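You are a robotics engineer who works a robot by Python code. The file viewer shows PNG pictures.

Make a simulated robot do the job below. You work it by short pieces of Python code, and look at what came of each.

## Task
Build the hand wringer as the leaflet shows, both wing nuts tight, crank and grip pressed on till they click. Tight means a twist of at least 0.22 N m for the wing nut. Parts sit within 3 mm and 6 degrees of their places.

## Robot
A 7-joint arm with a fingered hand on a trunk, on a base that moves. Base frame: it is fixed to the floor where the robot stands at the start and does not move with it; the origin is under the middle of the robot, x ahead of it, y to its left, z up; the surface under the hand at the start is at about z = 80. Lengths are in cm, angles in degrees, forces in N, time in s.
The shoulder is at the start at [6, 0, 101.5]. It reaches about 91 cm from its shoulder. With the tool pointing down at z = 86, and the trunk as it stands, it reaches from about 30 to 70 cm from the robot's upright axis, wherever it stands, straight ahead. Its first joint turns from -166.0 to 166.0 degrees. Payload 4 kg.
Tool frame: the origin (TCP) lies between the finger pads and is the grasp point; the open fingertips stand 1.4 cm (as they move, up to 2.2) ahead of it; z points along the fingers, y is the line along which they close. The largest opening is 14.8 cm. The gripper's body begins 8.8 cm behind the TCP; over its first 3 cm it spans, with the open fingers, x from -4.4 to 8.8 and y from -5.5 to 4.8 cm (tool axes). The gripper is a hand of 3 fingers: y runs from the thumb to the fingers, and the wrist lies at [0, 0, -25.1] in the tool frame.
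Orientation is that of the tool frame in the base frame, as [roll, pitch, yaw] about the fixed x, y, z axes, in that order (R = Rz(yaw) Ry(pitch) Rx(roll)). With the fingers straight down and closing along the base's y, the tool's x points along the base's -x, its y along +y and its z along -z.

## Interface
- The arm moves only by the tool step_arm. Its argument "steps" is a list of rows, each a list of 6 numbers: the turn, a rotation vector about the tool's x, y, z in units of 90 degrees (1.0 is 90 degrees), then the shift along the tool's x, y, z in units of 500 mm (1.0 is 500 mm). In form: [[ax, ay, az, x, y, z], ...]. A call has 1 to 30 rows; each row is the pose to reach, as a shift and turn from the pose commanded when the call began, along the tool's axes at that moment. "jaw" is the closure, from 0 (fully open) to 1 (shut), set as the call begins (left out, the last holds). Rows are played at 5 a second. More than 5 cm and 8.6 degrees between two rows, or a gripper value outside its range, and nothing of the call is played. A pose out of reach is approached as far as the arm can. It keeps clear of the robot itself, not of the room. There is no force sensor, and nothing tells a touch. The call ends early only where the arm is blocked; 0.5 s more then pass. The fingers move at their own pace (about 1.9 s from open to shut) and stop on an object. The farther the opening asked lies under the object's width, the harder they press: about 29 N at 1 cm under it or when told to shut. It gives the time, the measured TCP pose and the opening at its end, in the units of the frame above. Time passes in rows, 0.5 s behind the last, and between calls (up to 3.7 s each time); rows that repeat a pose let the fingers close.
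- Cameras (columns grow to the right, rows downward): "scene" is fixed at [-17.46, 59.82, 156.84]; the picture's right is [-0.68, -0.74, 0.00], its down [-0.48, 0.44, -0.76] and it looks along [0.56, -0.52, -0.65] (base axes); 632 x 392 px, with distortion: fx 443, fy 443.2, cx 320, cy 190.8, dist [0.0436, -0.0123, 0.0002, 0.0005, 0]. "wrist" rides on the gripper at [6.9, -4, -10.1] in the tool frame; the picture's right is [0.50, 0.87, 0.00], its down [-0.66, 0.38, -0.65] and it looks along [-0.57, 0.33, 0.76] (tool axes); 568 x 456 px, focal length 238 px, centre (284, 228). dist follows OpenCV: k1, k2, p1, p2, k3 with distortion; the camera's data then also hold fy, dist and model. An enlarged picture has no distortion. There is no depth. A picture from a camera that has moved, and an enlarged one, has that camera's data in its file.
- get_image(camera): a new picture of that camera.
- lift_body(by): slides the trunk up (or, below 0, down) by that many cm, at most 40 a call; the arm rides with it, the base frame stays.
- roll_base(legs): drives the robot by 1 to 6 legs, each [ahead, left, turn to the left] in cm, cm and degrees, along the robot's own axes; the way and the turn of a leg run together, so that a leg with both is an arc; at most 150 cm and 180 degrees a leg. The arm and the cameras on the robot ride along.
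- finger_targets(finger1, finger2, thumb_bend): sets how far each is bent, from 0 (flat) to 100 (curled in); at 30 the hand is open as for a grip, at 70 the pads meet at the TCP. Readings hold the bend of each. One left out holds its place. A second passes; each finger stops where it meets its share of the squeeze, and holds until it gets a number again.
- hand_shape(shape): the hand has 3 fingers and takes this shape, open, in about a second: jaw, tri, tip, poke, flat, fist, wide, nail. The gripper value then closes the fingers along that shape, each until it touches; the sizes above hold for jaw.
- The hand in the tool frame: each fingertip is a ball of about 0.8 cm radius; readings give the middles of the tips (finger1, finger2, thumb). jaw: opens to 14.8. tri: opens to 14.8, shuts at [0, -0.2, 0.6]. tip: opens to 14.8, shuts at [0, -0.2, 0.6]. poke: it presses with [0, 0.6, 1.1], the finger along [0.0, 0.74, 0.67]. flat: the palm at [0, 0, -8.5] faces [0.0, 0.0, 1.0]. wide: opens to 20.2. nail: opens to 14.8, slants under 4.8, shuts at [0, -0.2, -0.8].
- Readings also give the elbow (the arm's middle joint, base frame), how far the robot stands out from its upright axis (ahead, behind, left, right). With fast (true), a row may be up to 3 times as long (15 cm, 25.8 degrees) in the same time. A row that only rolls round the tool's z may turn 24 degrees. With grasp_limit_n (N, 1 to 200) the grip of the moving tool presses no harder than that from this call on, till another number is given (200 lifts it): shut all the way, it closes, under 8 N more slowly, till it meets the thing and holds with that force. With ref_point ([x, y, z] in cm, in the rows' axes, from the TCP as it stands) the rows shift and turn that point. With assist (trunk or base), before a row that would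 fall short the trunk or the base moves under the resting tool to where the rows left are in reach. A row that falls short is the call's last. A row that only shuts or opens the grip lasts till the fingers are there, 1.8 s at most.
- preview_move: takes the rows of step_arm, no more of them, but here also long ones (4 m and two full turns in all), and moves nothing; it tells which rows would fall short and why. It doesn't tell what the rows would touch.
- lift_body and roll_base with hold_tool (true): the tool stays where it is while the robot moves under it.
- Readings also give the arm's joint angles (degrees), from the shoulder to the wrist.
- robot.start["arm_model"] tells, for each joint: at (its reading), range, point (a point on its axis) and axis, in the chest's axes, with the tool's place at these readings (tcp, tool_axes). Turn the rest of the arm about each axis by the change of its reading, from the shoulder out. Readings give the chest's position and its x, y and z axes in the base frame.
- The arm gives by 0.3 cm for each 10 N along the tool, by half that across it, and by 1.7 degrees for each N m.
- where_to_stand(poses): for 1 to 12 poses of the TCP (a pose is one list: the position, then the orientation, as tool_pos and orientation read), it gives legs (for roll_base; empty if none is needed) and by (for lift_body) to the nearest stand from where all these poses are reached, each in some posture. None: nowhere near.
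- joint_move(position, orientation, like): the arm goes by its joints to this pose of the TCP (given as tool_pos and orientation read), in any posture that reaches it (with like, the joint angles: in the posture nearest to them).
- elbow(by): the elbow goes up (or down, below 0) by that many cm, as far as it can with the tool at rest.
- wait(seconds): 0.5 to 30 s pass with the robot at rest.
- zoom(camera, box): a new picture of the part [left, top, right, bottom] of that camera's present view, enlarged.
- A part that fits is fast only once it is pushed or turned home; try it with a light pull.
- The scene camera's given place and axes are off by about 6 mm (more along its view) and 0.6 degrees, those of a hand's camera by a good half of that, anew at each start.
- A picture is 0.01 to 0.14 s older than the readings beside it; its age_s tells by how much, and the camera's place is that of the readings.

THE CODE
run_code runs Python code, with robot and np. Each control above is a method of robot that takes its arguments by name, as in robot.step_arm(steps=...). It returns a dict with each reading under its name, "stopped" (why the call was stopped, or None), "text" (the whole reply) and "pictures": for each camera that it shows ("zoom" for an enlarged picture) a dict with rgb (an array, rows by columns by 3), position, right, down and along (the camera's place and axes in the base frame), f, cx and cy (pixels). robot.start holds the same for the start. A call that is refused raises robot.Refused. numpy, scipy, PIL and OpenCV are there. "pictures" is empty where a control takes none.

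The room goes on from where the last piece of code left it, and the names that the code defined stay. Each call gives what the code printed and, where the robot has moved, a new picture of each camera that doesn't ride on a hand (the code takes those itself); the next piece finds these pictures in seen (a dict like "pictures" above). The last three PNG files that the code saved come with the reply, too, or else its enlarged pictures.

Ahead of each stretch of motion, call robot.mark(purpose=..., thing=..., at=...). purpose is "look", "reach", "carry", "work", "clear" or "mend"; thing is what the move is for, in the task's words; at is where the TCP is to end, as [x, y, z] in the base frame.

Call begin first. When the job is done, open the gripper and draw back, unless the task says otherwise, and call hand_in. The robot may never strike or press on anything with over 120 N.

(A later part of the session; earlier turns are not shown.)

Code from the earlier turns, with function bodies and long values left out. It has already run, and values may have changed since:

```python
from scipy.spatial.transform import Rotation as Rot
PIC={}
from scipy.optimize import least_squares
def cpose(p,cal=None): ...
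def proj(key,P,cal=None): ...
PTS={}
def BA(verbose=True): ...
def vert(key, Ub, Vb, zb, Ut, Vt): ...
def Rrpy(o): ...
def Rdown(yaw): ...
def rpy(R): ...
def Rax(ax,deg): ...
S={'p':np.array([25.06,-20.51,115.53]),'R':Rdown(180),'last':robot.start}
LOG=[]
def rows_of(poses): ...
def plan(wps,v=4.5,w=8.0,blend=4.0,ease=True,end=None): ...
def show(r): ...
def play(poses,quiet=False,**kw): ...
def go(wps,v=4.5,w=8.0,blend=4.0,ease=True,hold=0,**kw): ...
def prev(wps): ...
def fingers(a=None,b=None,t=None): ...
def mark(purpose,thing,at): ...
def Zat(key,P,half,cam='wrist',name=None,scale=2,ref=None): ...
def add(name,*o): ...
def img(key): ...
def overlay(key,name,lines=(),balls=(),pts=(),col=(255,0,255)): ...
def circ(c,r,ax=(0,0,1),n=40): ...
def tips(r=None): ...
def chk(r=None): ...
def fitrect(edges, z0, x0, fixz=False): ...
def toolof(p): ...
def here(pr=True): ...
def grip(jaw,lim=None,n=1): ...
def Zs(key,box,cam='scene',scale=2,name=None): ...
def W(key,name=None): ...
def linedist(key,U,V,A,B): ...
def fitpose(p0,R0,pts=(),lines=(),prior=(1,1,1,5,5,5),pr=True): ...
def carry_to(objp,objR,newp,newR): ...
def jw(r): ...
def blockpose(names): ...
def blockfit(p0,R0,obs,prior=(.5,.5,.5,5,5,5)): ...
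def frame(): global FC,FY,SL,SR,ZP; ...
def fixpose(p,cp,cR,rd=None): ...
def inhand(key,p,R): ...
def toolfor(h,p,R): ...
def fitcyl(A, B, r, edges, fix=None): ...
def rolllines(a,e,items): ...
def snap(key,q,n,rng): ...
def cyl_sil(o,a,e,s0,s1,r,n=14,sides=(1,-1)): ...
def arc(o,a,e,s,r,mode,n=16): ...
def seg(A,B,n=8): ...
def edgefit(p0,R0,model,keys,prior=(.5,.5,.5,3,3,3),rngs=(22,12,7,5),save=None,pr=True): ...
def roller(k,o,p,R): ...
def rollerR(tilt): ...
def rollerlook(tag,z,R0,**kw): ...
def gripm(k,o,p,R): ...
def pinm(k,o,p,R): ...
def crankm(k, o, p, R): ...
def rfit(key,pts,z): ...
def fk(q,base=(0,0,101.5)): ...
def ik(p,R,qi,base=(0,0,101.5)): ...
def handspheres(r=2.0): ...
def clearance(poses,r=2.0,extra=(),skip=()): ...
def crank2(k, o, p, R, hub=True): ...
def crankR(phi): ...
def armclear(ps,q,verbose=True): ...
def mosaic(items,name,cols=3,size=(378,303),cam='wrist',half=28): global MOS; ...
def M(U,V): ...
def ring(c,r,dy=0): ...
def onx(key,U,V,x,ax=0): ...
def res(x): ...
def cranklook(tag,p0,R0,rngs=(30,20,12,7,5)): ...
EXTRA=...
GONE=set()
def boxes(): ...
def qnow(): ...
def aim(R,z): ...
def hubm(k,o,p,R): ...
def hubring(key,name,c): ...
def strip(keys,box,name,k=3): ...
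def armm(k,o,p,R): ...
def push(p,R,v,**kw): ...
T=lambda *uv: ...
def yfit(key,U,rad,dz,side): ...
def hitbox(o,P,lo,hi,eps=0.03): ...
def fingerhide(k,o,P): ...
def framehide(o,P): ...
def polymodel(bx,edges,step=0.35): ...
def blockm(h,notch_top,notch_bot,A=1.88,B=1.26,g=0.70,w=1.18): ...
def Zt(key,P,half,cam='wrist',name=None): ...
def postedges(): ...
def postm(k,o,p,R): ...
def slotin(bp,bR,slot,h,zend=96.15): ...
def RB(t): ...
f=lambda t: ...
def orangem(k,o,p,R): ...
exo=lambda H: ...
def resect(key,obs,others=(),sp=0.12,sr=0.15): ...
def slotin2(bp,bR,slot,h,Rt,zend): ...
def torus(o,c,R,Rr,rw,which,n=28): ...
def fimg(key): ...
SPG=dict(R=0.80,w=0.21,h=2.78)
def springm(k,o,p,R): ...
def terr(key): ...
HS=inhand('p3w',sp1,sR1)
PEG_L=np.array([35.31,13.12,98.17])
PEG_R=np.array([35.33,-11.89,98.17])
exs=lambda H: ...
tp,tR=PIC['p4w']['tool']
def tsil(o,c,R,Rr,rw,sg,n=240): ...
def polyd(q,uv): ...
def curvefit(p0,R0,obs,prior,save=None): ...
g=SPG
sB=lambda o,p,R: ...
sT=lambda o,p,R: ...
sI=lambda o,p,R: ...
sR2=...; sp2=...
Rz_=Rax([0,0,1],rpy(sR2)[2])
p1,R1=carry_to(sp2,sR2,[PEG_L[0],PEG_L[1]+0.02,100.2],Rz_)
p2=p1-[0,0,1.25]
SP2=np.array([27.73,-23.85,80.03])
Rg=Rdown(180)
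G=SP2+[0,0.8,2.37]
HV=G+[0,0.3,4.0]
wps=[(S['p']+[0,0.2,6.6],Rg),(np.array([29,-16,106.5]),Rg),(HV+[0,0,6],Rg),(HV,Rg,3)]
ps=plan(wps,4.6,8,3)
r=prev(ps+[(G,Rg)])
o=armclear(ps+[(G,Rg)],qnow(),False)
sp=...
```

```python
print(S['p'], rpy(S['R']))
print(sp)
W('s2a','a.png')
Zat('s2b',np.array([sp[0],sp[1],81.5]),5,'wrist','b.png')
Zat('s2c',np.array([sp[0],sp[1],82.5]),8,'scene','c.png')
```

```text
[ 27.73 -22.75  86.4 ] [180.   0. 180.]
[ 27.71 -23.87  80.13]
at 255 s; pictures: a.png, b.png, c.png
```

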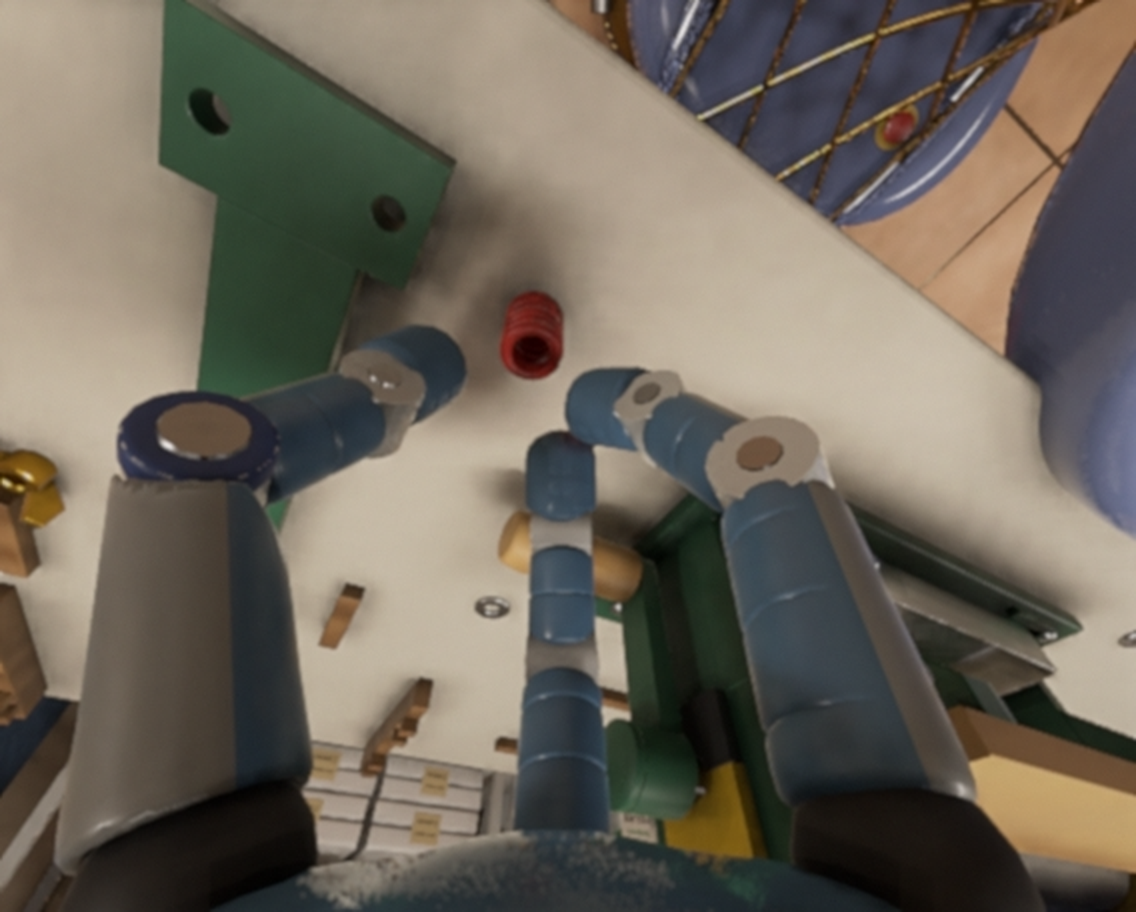

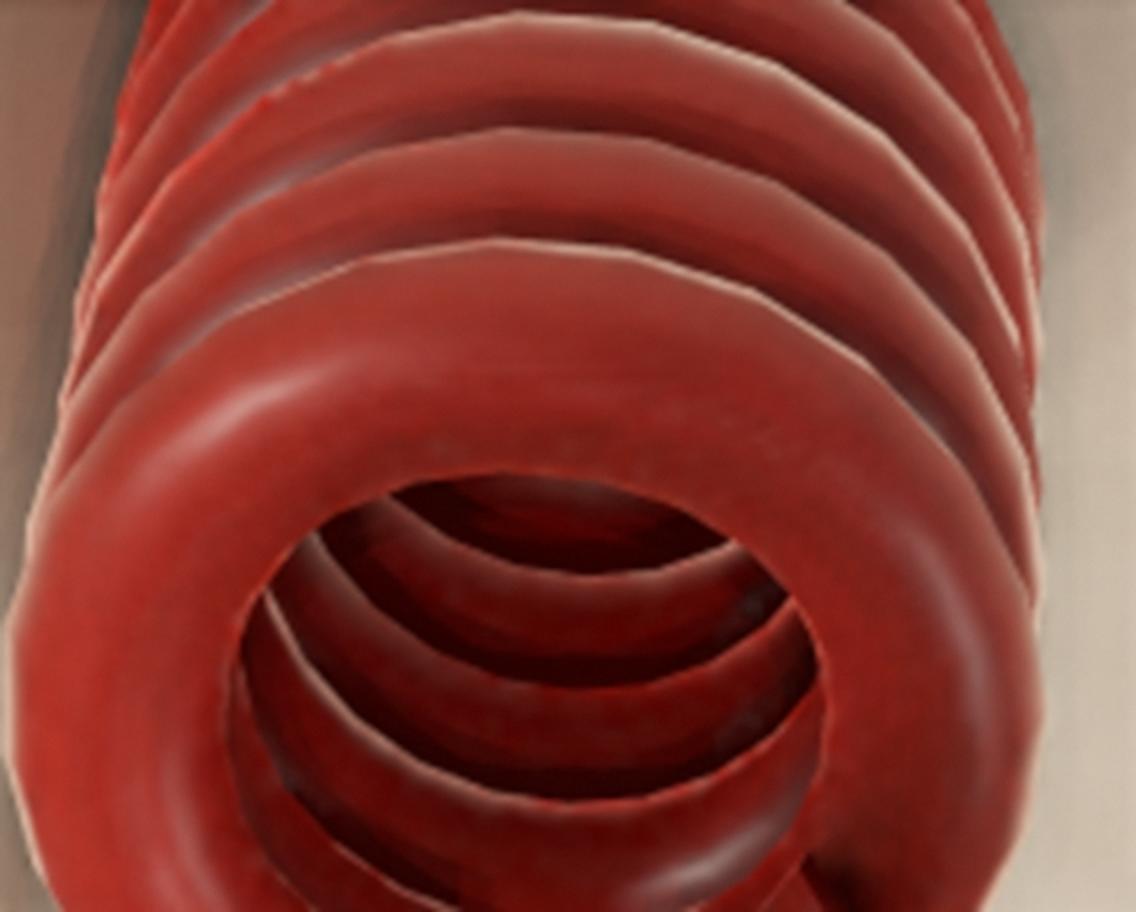

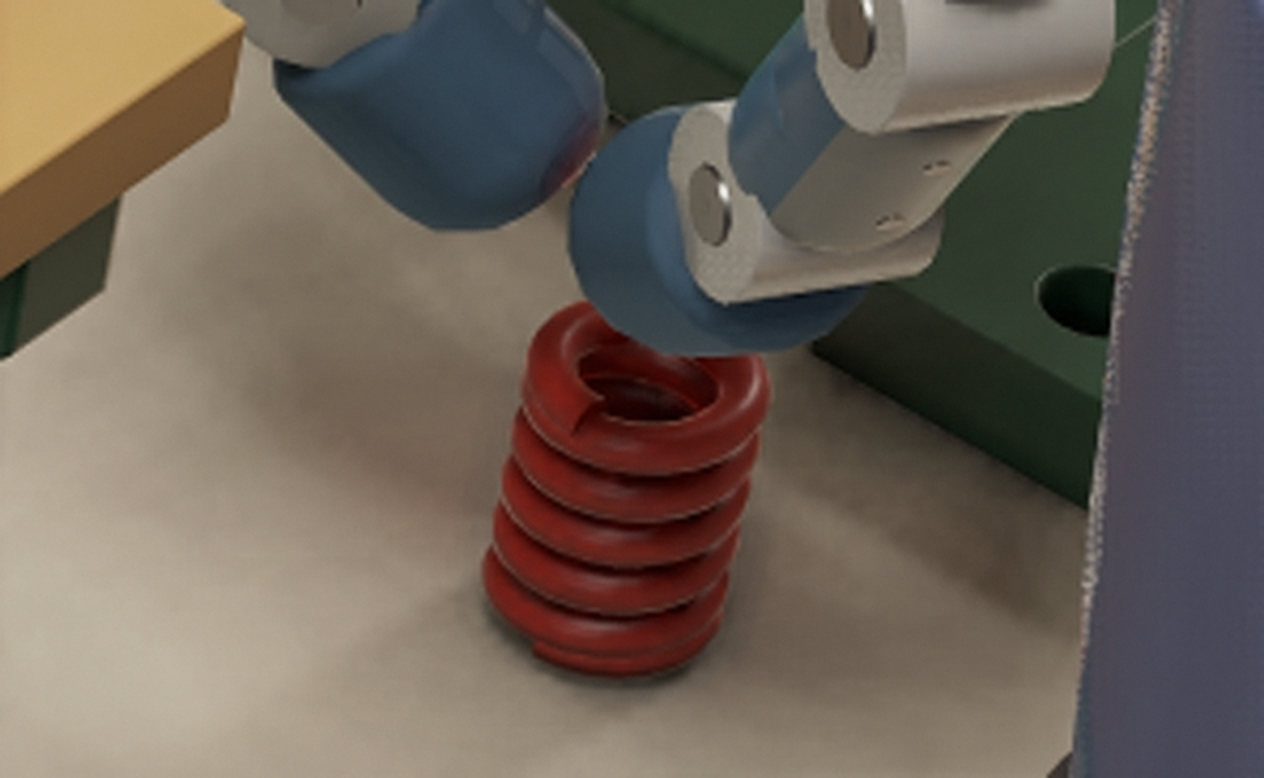

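```python
Rg=Rdown(180)
G=np.array([sp[0],sp[1]+0.88,82.4])
mark('reach','spring',G)
go([(np.array([sp[0],sp[1]+1.15,83.2]),Rg),(G,Rg)],v=1.6,blend=0.8)
fingers(69.3,69.3,62)
Zt('s2d',[sp[0],sp[1],81.5],45,'wrist','a.png')
Zt('s2e',[sp[0],sp[1],81.8],12,'scene','b.png')
```

```text
t 255.8 pos [ 27.83 -22.99  82.31] ori [179.9, 0.0, 180.0] | err [ 0.12 -0.   -0.09] [ 0.1 -0.   0. ] | open 2.62 bend [69.0, 69.0, 55.0] | q [42.8, 14.3, -4.1, 134.6, 2.0, 31.2, -138.5] trunk [-45.0, 14.0] stopped None
t 257.2 pos [ 27.68 -23.1   82.49] ori [-180.0, 0.0, 180.0] | err [-0.03 -0.11  0.09] [-0.  0.  0.] | open 1.57 bend [68.0, 68.0, 62.0] | q [42.8, 14.2, -4.1, 134.7, 2.0, 31.2, -138.5] trunk [-45.0, 14.0] stopped None
tips [[0.91, 0.62, 0.71], [-0.84, 0.67, 0.73], [-0.01, -2.32, 0.56]]
at 257 s; pictures: scene, a.png, b.png
```

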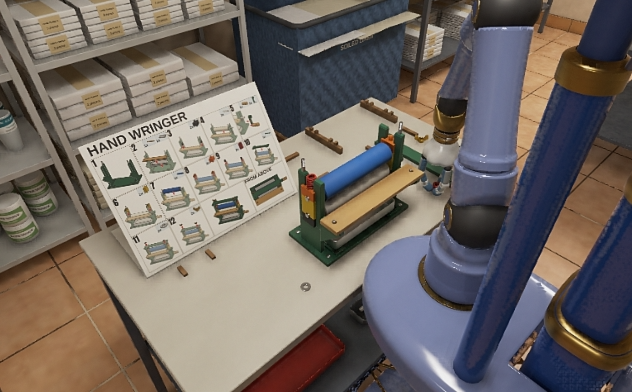

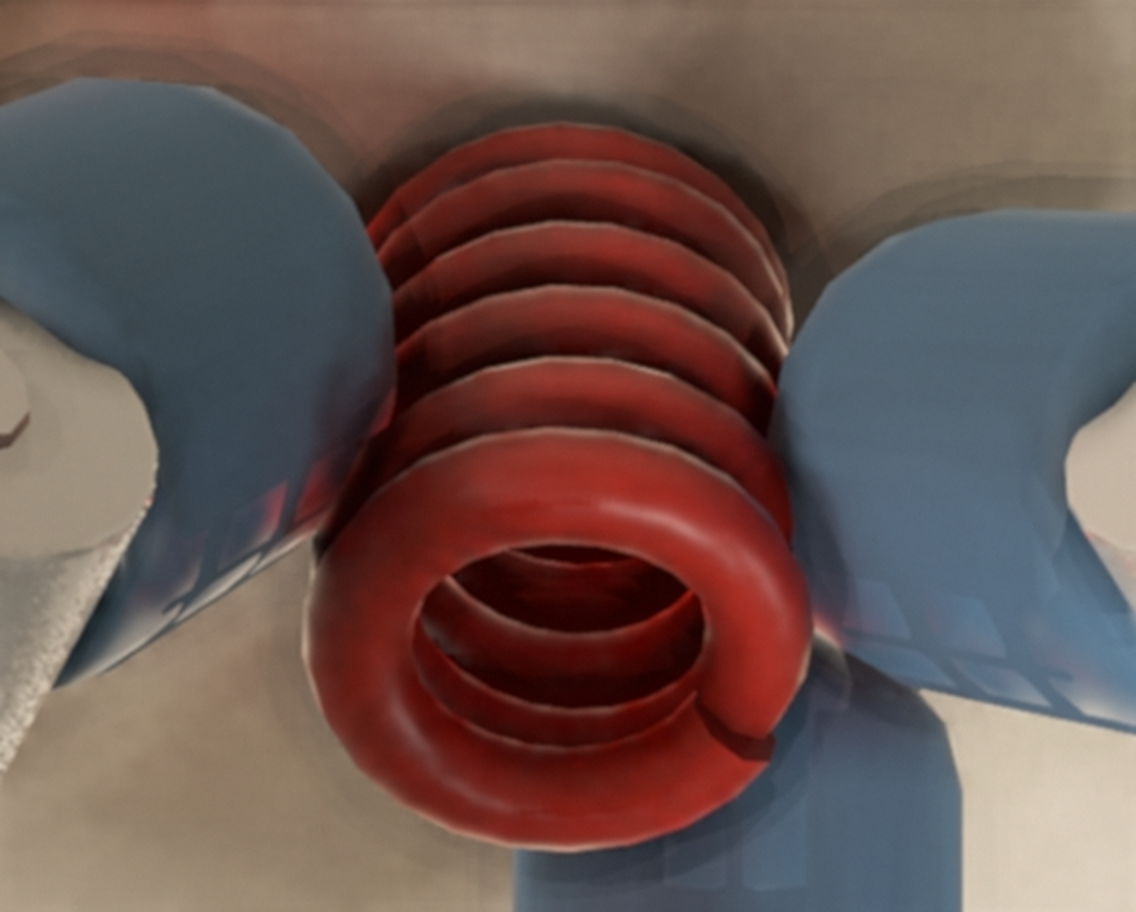

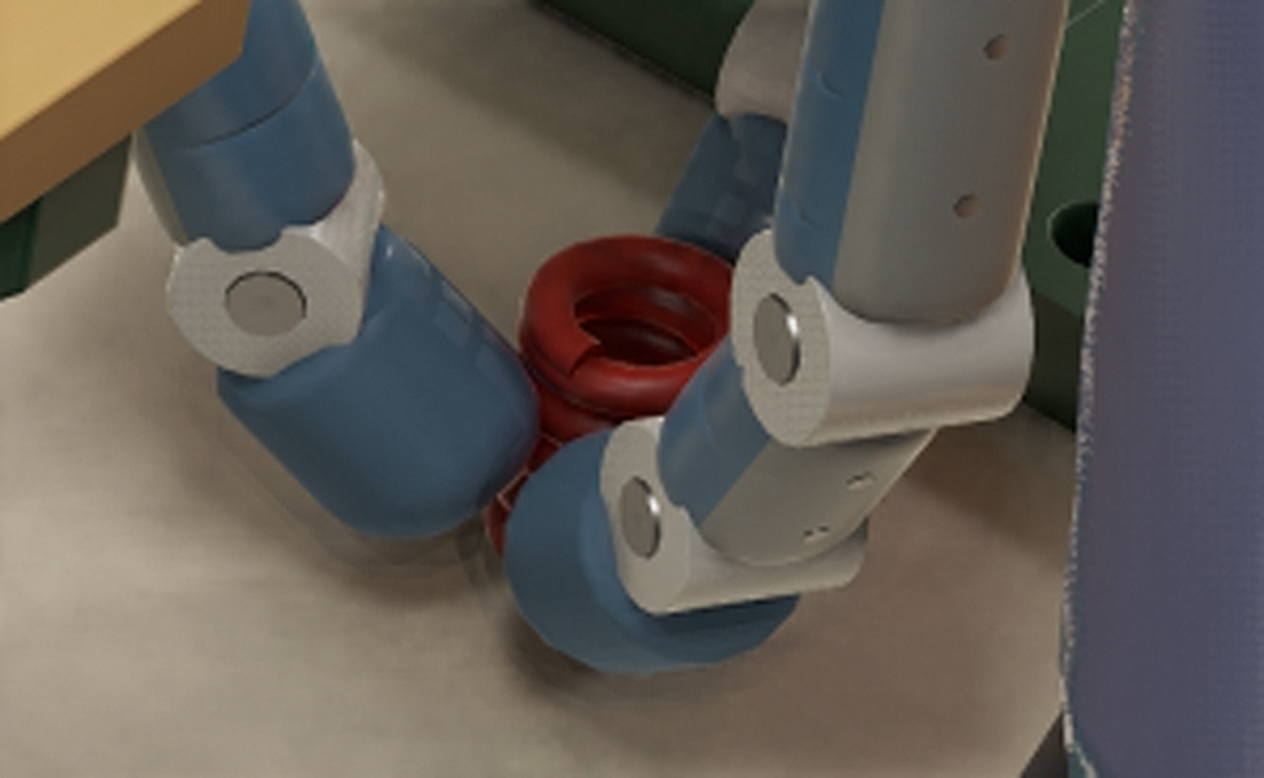

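```python
g=SPG
p,R=curvefit(np.array([sp[0],sp[1],80.03]),np.eye(3),[('s2d',sB,[(400,198),(470,146),(563,122),(650,142),(730,195)]),('s2d',sT,[(308,640),(335,740),(420,820),(563,851),(700,815),(800,680),(810,630),(565,428),(430,463),(700,465)]),('s2d',sI,[(414,640),(470,560),(565,543),(680,580),(706,640),(565,747),(470,715)])],(0.5,0.5,0.08,6,6,0.01),{'s2d':'a.png'})
H2=inhand('s2d',p,R);print(H2[0],H2[1][:,2])
boxes
tp,tR=toolfor(H2,PEG_R+[0,0,2.6],np.eye(3)) 
print(tp,rpy(tR))
print(GONE,EXTRA.keys())
```

```text
pos [ 27.7  -23.85  80.19] rpy [-1.66  0.25 -0.  ] sd [0.04 0.03 0.06 0.67 0.58 0.01] res [-0.6  0.2  1.3  0.4 -0.2 -0.3  0.8  1.6  1.   0.4 -1.4 -0.3  0.6 -0.8  0.4 -0.3  0.2 -0.3  0.9 -0.2  0.3 -1.1]
[ 0.05 -0.79  2.24] [-0.01  0.03 -1.  ]
[ 35.37 -11.17 103.03] [ 178.32    0.31 -180.  ]
{'oranges', 'yellowL', 'blue', 'yellowR', 'spring1'} dict_keys(['crankhub', 'crankgrip', 'bar', 'nut2', 'nut1', 'spring1', 'yelL', 'yelR', 'blue2'])
at 257 s; pictures: a.png
```

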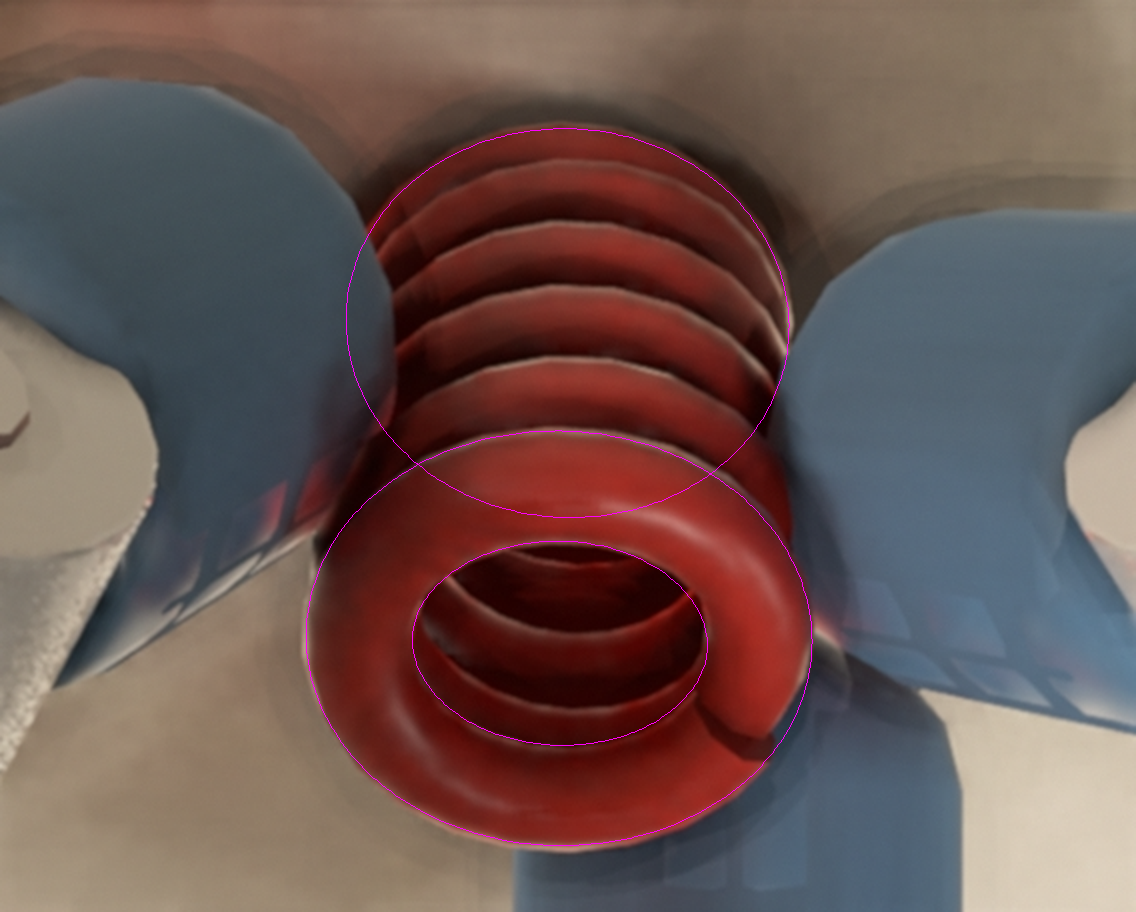

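```python
GONE.add('spring2')
tp,tR=toolfor(H2,PEG_R+[0,0,2.6],np.eye(3))
wps=[(S['p']+[0,0,5],Rg),(np.array([30.5,-22.5,100.0]),Rg),(np.array([34.3,-16.5,107.6]),tR),(np.array([tp[0],tp[1]-0.6,107.0]),tR,3.0),(tp,tR,2.0)]
ps=plan(wps,4.5,8,3.0)
clearance(ps,2.0,exs(H2))
r=robot.preview_move(steps=rows_of(ps));print(r['text'][:200])
a=armclear(ps,qnow(),False);print(min(x[2] for x in a) if isinstance(a,list) else a)
for p_,R_ in ps: print(p_)
```

```text
{'cheekR': (-0.7, 10), 'studR': (0.4, 9), 'table': (2.1, 0), 'crankhub': (3.9, 1), 'crankgrip': (2.8, 0), 'bar': (3.3, 0), 'blue2': (2.7, 10)} 11
every row is in reach
fingertips at the last pose, as now bent (base frame): [[34.5, -10.5, 102.3], [36.3, -10.5, 102.3], [35.4, -13.5, 102.3]]
8.6
[ 27.71 -22.99  84.77]
[ 28.09 -22.92  89.06]
[ 29.01 -22.76  93.27]
[ 29.95 -22.59  97.48]
[ 31.21 -21.35 101.37]
[ 32.78 -18.9  104.56]
[ 34.29 -16.09 107.2 ]
[ 35.01 -13.34 107.19]
[ 35.36 -11.63 105.77]
[ 35.37 -11.29 103.88]
[ 35.37 -11.17 103.03]
at 257 s; pictures: scene
```

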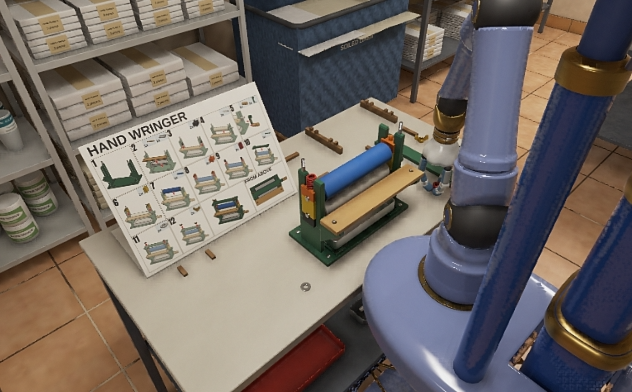

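```python
tp,tR=toolfor(H2,PEG_R+[0,0,3.2],np.eye(3))
wps=[(S['p']+[0,0,5],Rg),(np.array([30.5,-22.5,100.0]),Rg),(np.array([34.5,-16.5,107.6]),tR),(np.array([tp[0],tp[1]-0.6,107.0]),tR,3.0),(tp,tR,2.0)]
mark('carry','spring',toolfor(H2,PEG_R+[0,0,0.8],np.eye(3))[0])
go(wps,4.5,8,3.0)
Zt('s2f',PEG_R+[0,0,3],75,'wrist','a.png')
Zt('s2g',PEG_R+[0,0,3],14,'scene','b.png')
print(terr('s2f'))
```

```text
t 259.9 pos [ 35.22 -11.17 103.55] ori [178.3, 0.2, 179.8] | err [-0.15 -0.   -0.08] [ 0.02  0.11 -0.2 ] | open 1.52 bend [68.0, 68.0, 62.0] | q [29.6, -6.7, 6.8, 115.0, 2.6, 72.2, -113.5] trunk [-45.0, 14.0] stopped None
[-0.08 -0.01 -0.07]
at 260 s; pictures: scene, a.png, b.png
```

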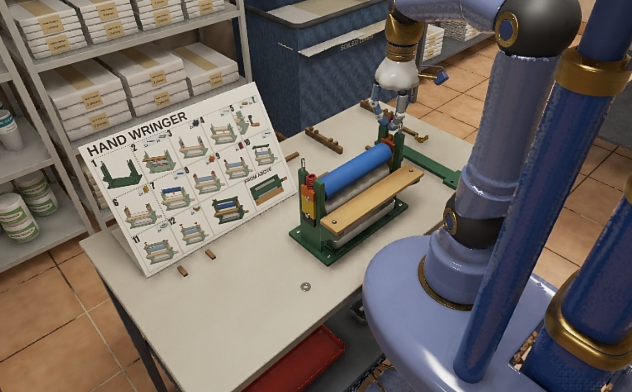

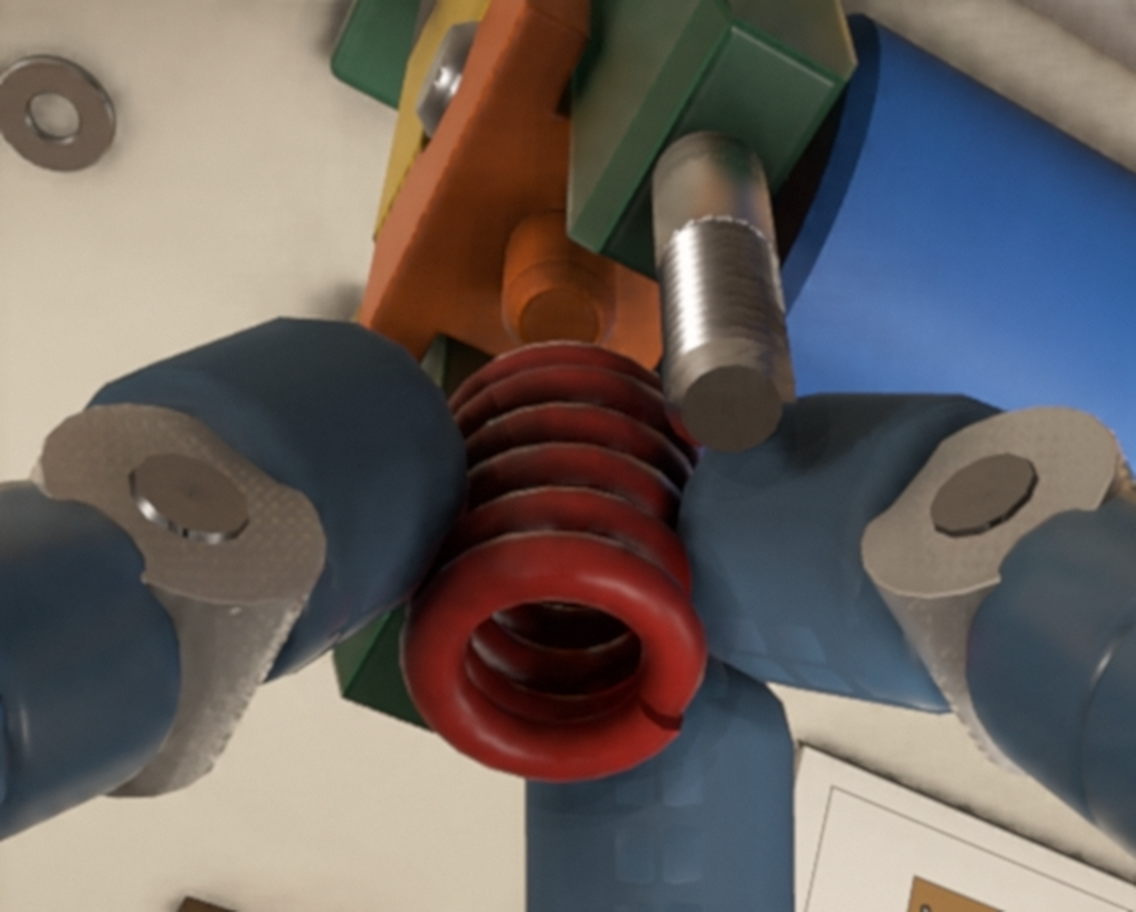

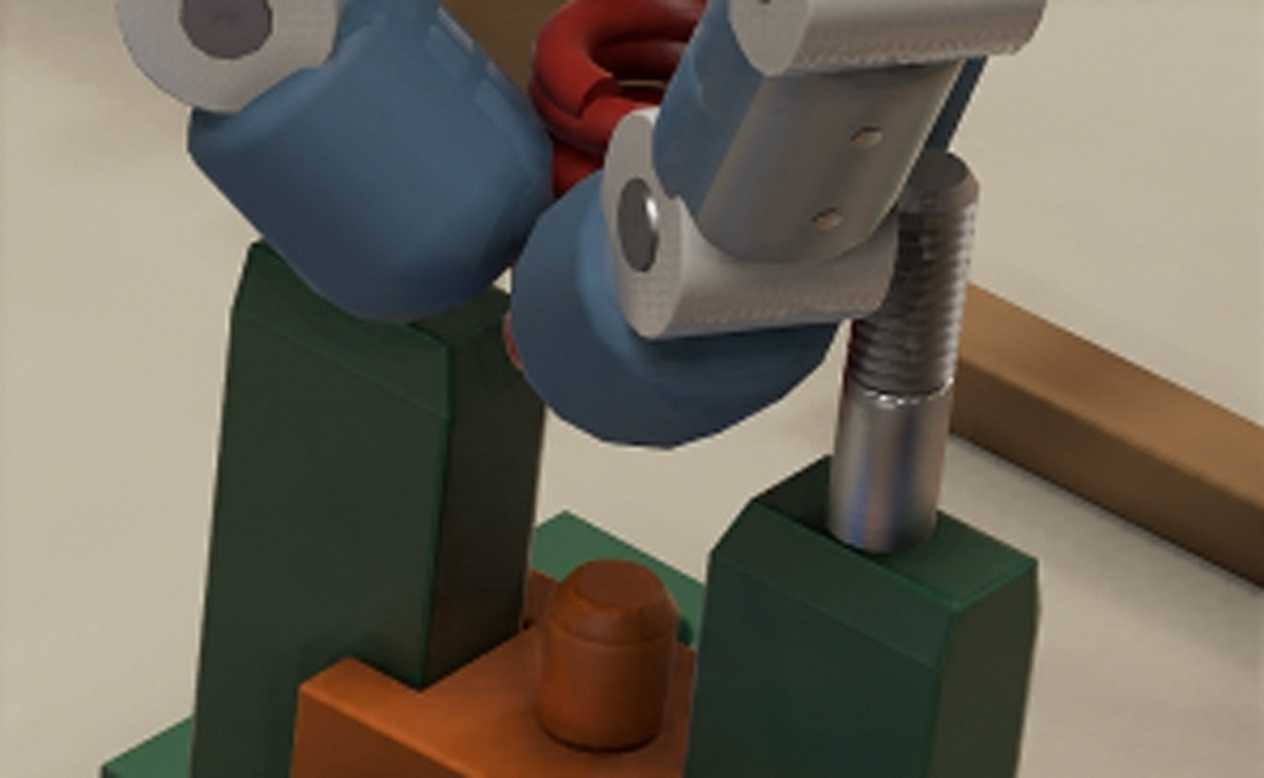

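```python
print(proj('s2f',np.array([[35.33,-11.89,99.5],[33.03,-11.89,104.03]])), proj('s2f',PTS['washR']))
resect('s2f',[([35.33,-11.89,99.5],560,318),(PTS['studR'],731,407),(PTS['washR'],54,112)])
tpp,tRR=PIC['s2f']['tool'];p0=tpp+tRR@H2[0];R0=tRR@H2[1]
p,R=curvefit(p0,R0,[('s2f',sB,[(462,388),(500,355),(560,341),(620,355),(660,384)]),('s2f',sT,[(403,650),(430,725),(490,768),(560,781),(640,758),(706,655),(560,532),(470,560),(650,560)]),('s2f',sI,[(467,660),(500,615),(560,601),(615,617),(642,660),(560,720),(500,705)])],(0.3,0.3,0.1,3,3,0.01),{'s2f':'a.png'})
print(p0,R0[:,2],R[:,2], 'top',p+R[:,2]*2.78)
```

```text
[[570.11 340.85]
 [739.46 422.33]] [ 56.81 122.14]
dp [ 0.06  0.11  0.04  0.02 -0.11  0.  ] [ 0.8  1.7 -0.4 -1.4 -0.4 -0.1]
pos [ 35.31 -11.86 101.4 ] rpy [-0.55  1.45 -0.18] sd [0.04 0.03 0.05 0.78 0.56 0.01] res [-1.5  0.3  1.   0.5 -0.2  0.1 -0.   0.4  0.6 -0.6 -0.4  0.9 -1.6  0.7  0.  -0.5  0.1  0.2 -0.7  0.3  0.2]
[ 35.24 -11.9  101.3 ] [ 0. -0.  1.] [0.03 0.01 1.  ] top [ 35.38 -11.84 104.17]
at 260 s; pictures: a.png
```

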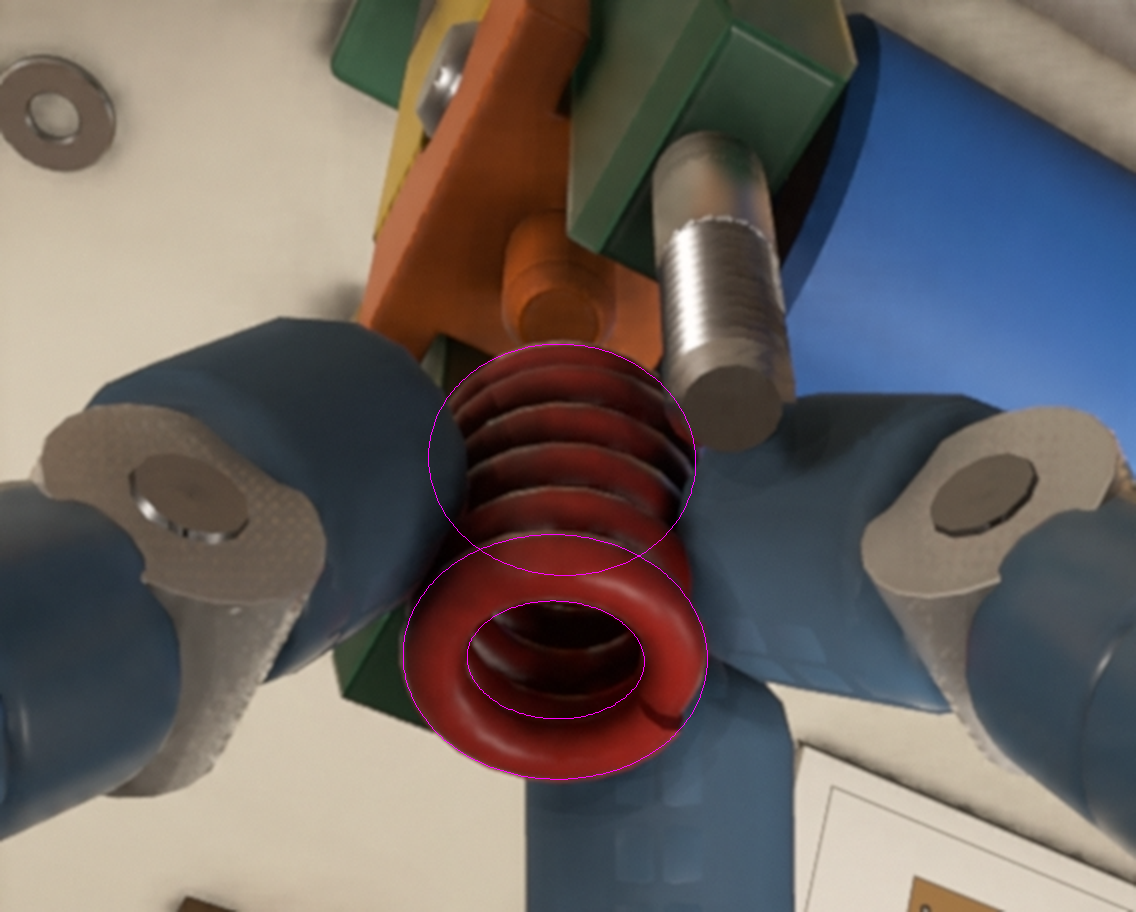

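```python
go([(S['p']+[-0.03,0.0,-2.35],S['R'])],v=0.9)
Zt('s2h',PEG_R+[0,0,2],75,'wrist','a.png')
Zt('s2i',PEG_R+[0,0,2],14,'scene','b.png')
```

```text
t 261.1 pos [ 35.28 -11.27 101.31] ori [178.3, 0.2, 179.8] | err [-0.06 -0.1   0.03] [ 0.02  0.11 -0.2 ] | open 1.52 bend [68.0, 68.0, 62.0] | q [29.4, -5.7, 6.6, 118.2, 2.5, 67.9, -113.6] trunk [-45.0, 14.0] stopped None
at 261 s; pictures: scene, a.png, b.png
```

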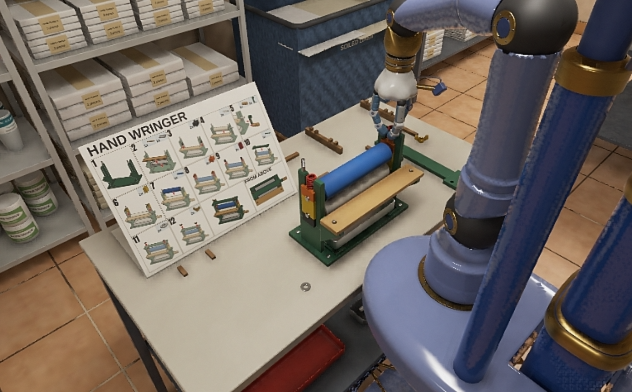

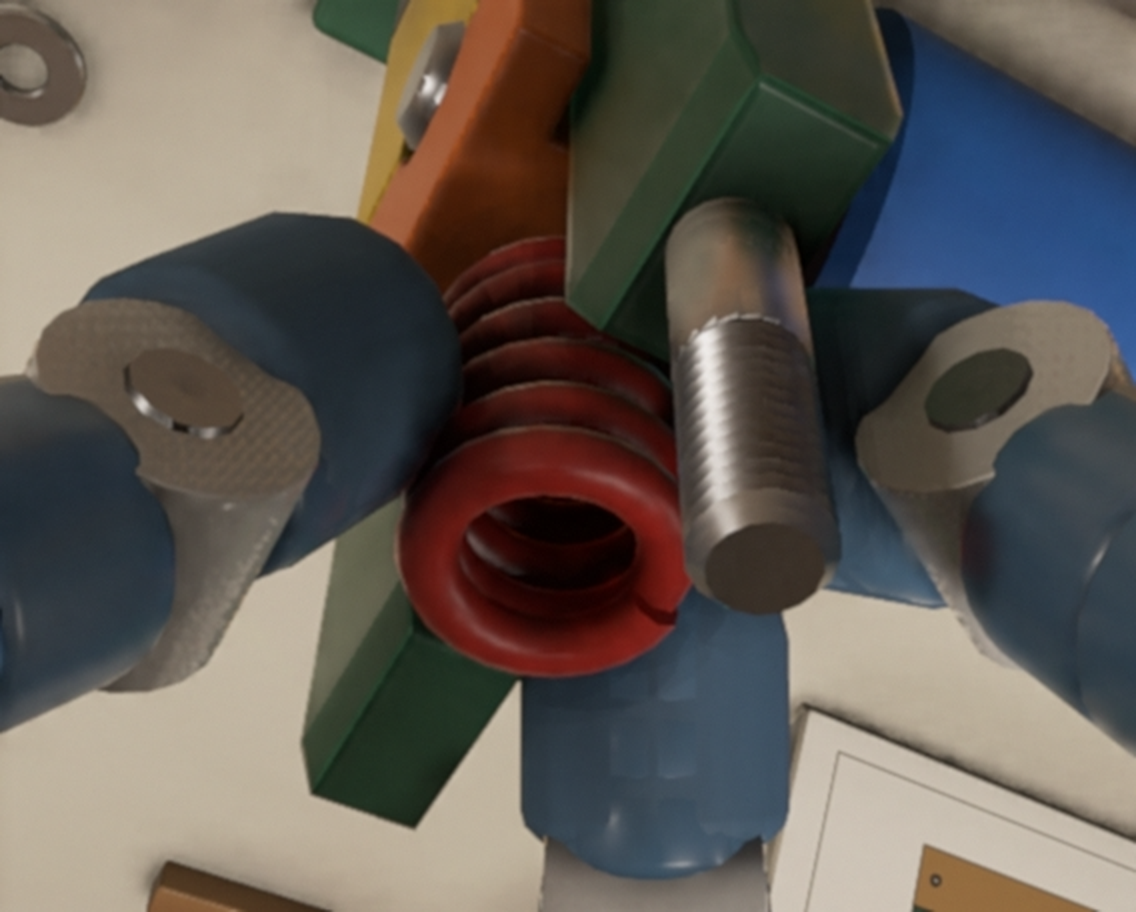

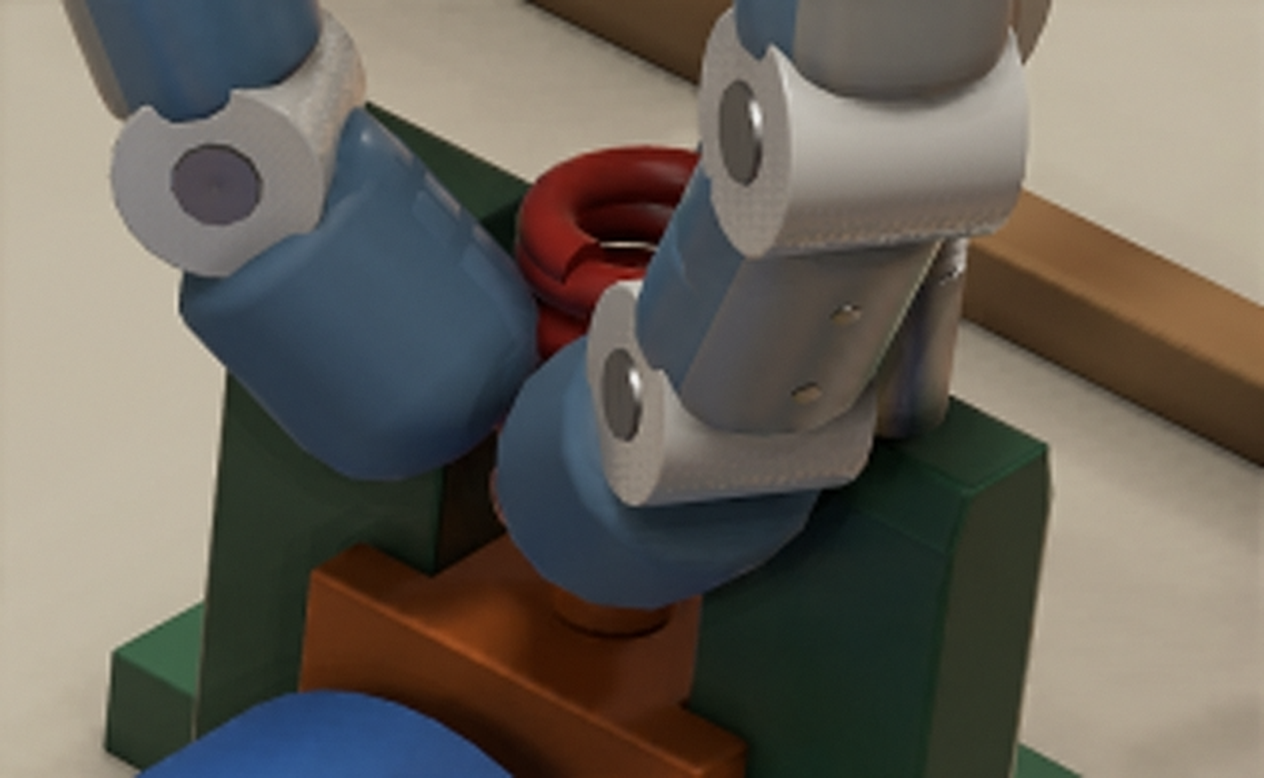

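```python
go([(S['p']+[0.0,0.03,-0.3],S['R'])],v=0.9)
mark('clear','spring',S['p']+[0,0,6.6])
fingers(66,66,55)
Zt('s2j',PEG_R+[0,0,2],75,'wrist','a.png')
Zt('s2k',PEG_R+[0,0,2],14,'scene','b.png')
for i,(p_,R_,r) in enumerate(LOG[:45]):
    print(i,round(r.get('time',r.get('time_s',0)),1) if ('time' in r or 'time_s' in r) else '',p_,rpy(R_),np.array(r['tool_pos']),r.get('finger_bend',r.get('bend')),r['fingertips'][0],r['fingertips'][2])
print(LOG[0][2].keys())
```

```text
t 261.8 pos [ 35.29 -11.1  100.89] ori [178.3, 0.2, 179.9] | err [-0.05  0.04 -0.09] [ 0.02  0.11 -0.1 ] | open 1.52 bend [68.0, 68.0, 62.0] | q [29.3, -5.5, 6.7, 118.7, 2.5, 67.2, -113.5] trunk [-45.0, 14.0] stopped None
t 262.8 pos [ 35.29 -11.11 100.9 ] ori [178.3, 0.3, 179.8] | err [-0.05  0.03 -0.08] [ 0.02  0.01 -0.2 ] | open 3.05 bend [66.0, 66.0, 55.0] | q [29.3, -5.5, 6.6, 118.7, 2.5, 67.2, -113.5] trunk [-45.0, 14.0] stopped None
tips [[1.27, 0.72, 0.58], [-1.32, 0.75, 0.55], [0.01, -3.63, 0.64]]
0  [ 28.   2. 112.] [180.   0. 150.] [ 27.97   1.98 112.26] [30.0, 30.0, 30.0] [7.12, 4.05, 0.59] [0.05, -8.21, 0.56]
1  [30.5 37.  96. ] [180.   0. 104.] [30.41 37.02 96.26] [30.0, 30.0, 30.0] [7.12, 4.05, 0.59] [0.05, -8.21, 0.56]
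2  [31.77 37.22 82.6 ] [180.    0.  103.7] [31.83 37.19 82.64] [4.0, 4.0, 0.0] [9.61, 5.59, -1.23] [0.04, -10.89, -1.41]
3  [31.77 37.22 82.6 ] [180.    0.  103.7] [31.84 37.2  82.68] [35.0, 32.0, 30.0] [6.29, 3.8, 0.53] [0.01, -8.56, 0.5]
4  [37.61  0.5  86.5 ] [180.    0.   90.1] [37.81  0.37 86.57] [40.0, 39.0, 33.0] [5.25, 3.34, 0.79] [-0.03, -8.52, 0.41]
5  [37.91  0.58 83.71] [180.     0.    89.57] [38.03  0.56 84.05] [40.0, 39.0, 33.0] [5.42, 3.33, 0.76] [-0.03, -8.52, 0.41]
6  [37.91  0.58 83.71] [180.     0.    89.57] [37.91  0.54 83.58] [26.0, 25.0, 22.0] [7.58, 4.39, 0.26] [0.03, -8.84, 0.25]
7  [37.91  0.58 89.71] [180.     0.    89.57] [37.74  0.59 89.79] [26.0, 25.0, 23.0] [7.58, 4.39, 0.26] [0.03, -8.84, 0.25]
8  [56.  -3.8 94. ] [180.   0. 180.] [56.01 -3.78 93.94] [46.0, 46.0, 46.0] [4.47, 2.64, 0.61] [0.09, -5.17, 0.59]
9  [59.5  -3.85 82.3 ] [ 180.      0.   -179.93] [59.44 -3.85 82.14] [48.0, 48.0, 48.0] [4.28, 2.52, 0.57] [0.02, -4.87, 0.61]
10  [59.5  -3.85 86.3 ] [ 180.      0.   -179.93] [59.49 -3.97 86.22] [51.0, 51.0, 56.0] [3.71, 2.16, 0.6] [0.08, -3.99, 0.9]
11  [29.74 -0.02 95.43] [-177.69   -0.48   90.04] [29.72  0.11 95.4 ] [51.0, 51.0, 56.0] [3.71, 2.16, 0.6] [0.08, -3.99, 0.9]
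12  [29.65 -0.19 93.76] [-177.8     0.05   90.1 ] [29.75 -0.15 93.7 ] [52.0, 52.0, 56.0] [3.67, 2.05, 0.57] [0.08, -3.99, 0.9]
13  [29.65 -0.19 92.76] [-177.8     0.05   90.1 ] [29.61 -0.21 93.01] [52.0, 52.0, 56.0] [3.67, 2.05, 0.57] [0.08, -3.99, 0.9]
14  [29.65 -0.19 92.76] [-177.8     0.05   90.1 ] [29.75 -0.26 92.68] [46.0, 46.0, 46.0] [4.47, 2.6, 0.58] [0.05, -5.1, 0.62]
15  [45.79 21.68 89.1 ] [180.     0.   137.21] [45.65 21.51 89.16] [46.0, 47.0, 46.0] [4.47, 2.6, 0.58] [0.05, -5.1, 0.62]
16  [45.81 21.71 82.15] [180.    -0.   136.95] [45.81 21.67 82.15] [64.0, 64.0, 52.0] [1.77, 1.03, 0.61] [-0.02, -4.12, 0.61]
17  [ 35.28  14.09 103.71] [179.76   0.07 179.95] [ 35.23  14.12 103.63] [67.0, 66.0, 61.0] [1.09, 0.94, 0.58] [-0.07, -2.78, 0.7]
18  [35.3  14.12 96.4 ] [ 179.26    0.67 -179.39] [35.33 14.06 96.37] [67.0, 66.0, 60.0] [1.09, 0.94, 0.58] [-0.07, -2.78, 0.7]
19  [ 64.21 -10.71  88.65] [-180.      0.   -174.65] [ 64.05 -10.72  88.53] [64.0, 64.0, 52.0] [1.6, 0.91, 0.69] [0.0, -4.06, 0.62]
20  [ 64.37 -10.81  82.25] [ 180.      0.   -175.33] [ 64.26 -10.88  82.3 ] [64.0, 64.0, 52.0] [1.6, 0.91, 0.69] [0.0, -4.06, 0.62]
21  [ 35.42 -10.89 103.71] [179.93  -0.44 179.72] [ 35.5  -10.74 103.67] [67.0, 67.0, 61.0] [1.09, 0.87, 0.55] [0.0, -2.81, 0.73]
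22  [ 35.39 -10.86  96.4 ] [-179.43    0.19 -179.7 ] [ 35.5  -10.85  96.47] [67.0, 67.0, 61.0] [1.09, 0.87, 0.55] [0.0, -2.81, 0.73]
23  [ 61.1 -30.6  93. ] [180.   0.  90.] [ 61.19 -30.53  92.96] [46.0, 46.0, 46.0] [4.62, 2.6, 0.61] [0.01, -5.28, 0.54]
24  [ 60.98 -30.5   83.25] [180.    0.   90.1] [ 61.1  -30.55  83.2 ] [46.0, 46.0, 46.0] [4.62, 2.6, 0.61] [0.01, -5.28, 0.54]
25  [ 60.98 -30.5   88.25] [180.    0.   90.1] [ 60.94 -30.5   88.29] [50.0, 50.0, 61.0] [3.91, 2.29, 0.61] [0.02, -3.53, 1.18]
26  [ 35.91   0.46 103.12] [-144.99   -0.85   89.83] [ 36.     0.47 103.06] [50.0, 50.0, 61.0] [3.81, 2.39, 0.64] [0.02, -3.53, 1.18]
27  [36.24  0.49 93.23] [-145.     -0.77   91.12] [36.22  0.6  93.32] [50.0, 50.0, 61.0] [3.73, 2.29, 0.58] [0.02, -3.53, 1.18]
28  [36.38  0.47 90.87] [-145.     -0.81   91.08] [36.53  0.49 91.14] [51.0, 50.0, 60.0] [3.81, 2.23, 0.65] [0.04, -3.59, 1.14]
29  [39.53  0.46 95.37] [-145.     -0.81   91.08] [39.65  0.4  95.34] [46.0, 46.0, 53.0] [4.55, 2.63, 0.6] [-0.04, -3.92, 0.56]
30  [47.66 14.32 92.  ] [180.   0.  30.] [47.77 14.31 91.82] [58.0, 58.0, 58.0] [2.6, 1.55, 0.59] [-0.02, -2.94, 0.55]
31  [47.68 14.34 83.65] [180.   0.  30.] [47.58 14.34 83.63] [58.0, 58.0, 58.0] [2.6, 1.55, 0.59] [-0.02, -2.94, 0.55]
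32  [47.68 14.34 83.65] [180.   0.  30.] [47.57 14.34 83.66] [67.0, 65.0, 65.0] [1.41, 0.73, 0.5] [0.02, -1.39, 0.44]
33  [45.36 30.1  88.43] [179.16   1.82  29.89] [45.51 30.09 88.39] [67.0, 65.0, 65.0] [1.27, 0.81, 0.54] [0.02, -1.39, 0.44]
34  [45.28 30.18 85.23] [179.16   1.82  29.89] [45.46 30.22 85.24] [67.0, 65.0, 65.0] [1.21, 0.83, 0.49] [0.02, -1.39, 0.44]
35  [45.28 30.18 83.63] [179.16   1.82  29.89] [45.3  30.11 84.17] [67.0, 65.0, 65.0] [1.2, 0.75, 0.49] [0.01, -1.24, 0.43]
36  [45.28 30.18 83.03] [179.16   1.82  29.89] [45.45 30.33 83.8 ] [69.0, 64.0, 65.0] [1.15, 0.59, 0.3] [0.04, -1.31, 0.32]
37  [45.36 30.18 84.9 ] [179.16   1.82  29.89] [45.49 30.16 84.89] [69.0, 64.0, 65.0] [1.2, 0.53, 0.32] [0.04, -1.31, 0.32]
38  [45.36 30.18 83.95] [179.16   1.82  29.89] [45.49 30.24 83.98] [69.0, 64.0, 65.0] [1.19, 0.6, 0.33] [0.04, -1.31, 0.32]
39  [45.36 30.18 83.95] [179.16   1.82  29.89] [45.47 30.25 83.95] [59.0, 58.0, 58.0] [2.55, 1.45, 0.48] [-0.03, -2.91, 0.61]
40  [45.36 30.18 89.55] [179.16   1.82  29.89] [45.36 30.18 89.54] [59.0, 58.0, 58.0] [2.55, 1.45, 0.48] [-0.02, -2.92, 0.47]
41  [41.53 36.57 87.  ] [180.     0.    29.72] [41.49 36.53 86.99] [59.0, 58.0, 58.0] [2.55, 1.45, 0.48] [-0.02, -2.92, 0.47]
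42  [41.24 36.33 82.  ] [180.    0.   30.7] [41.17 36.39 82.02] [59.0, 58.0, 58.0] [2.55, 1.45, 0.48] [-0.02, -2.92, 0.47]
43  [41.24 36.33 82.  ] [180.    0.   30.7] [41.17 36.41 81.99] [65.0, 65.0, 64.0] [1.5, 0.77, 0.5] [-0.08, -1.73, 0.53]
44  [41.24 36.33 86.  ] [180.    0.   30.7] [41.4  36.32 85.98] [65.0, 65.0, 64.0] [1.53, 0.91, 0.55] [0.04, -1.5, 0.49]
dict_keys(['stopped', 'text', 'clock', 'tool_pos', 'orientation', 'opening', 'shape', 'bend', 'fingertips', 'joint angles', 'elbow', "joints allow a turn about the tool's z of", 'trunk travel left (down, up)', 'robot x, y, heading', 'stands out', 'chest position', 'chest axes'])
at 263 s; pictures: scene, a.png, b.png
```

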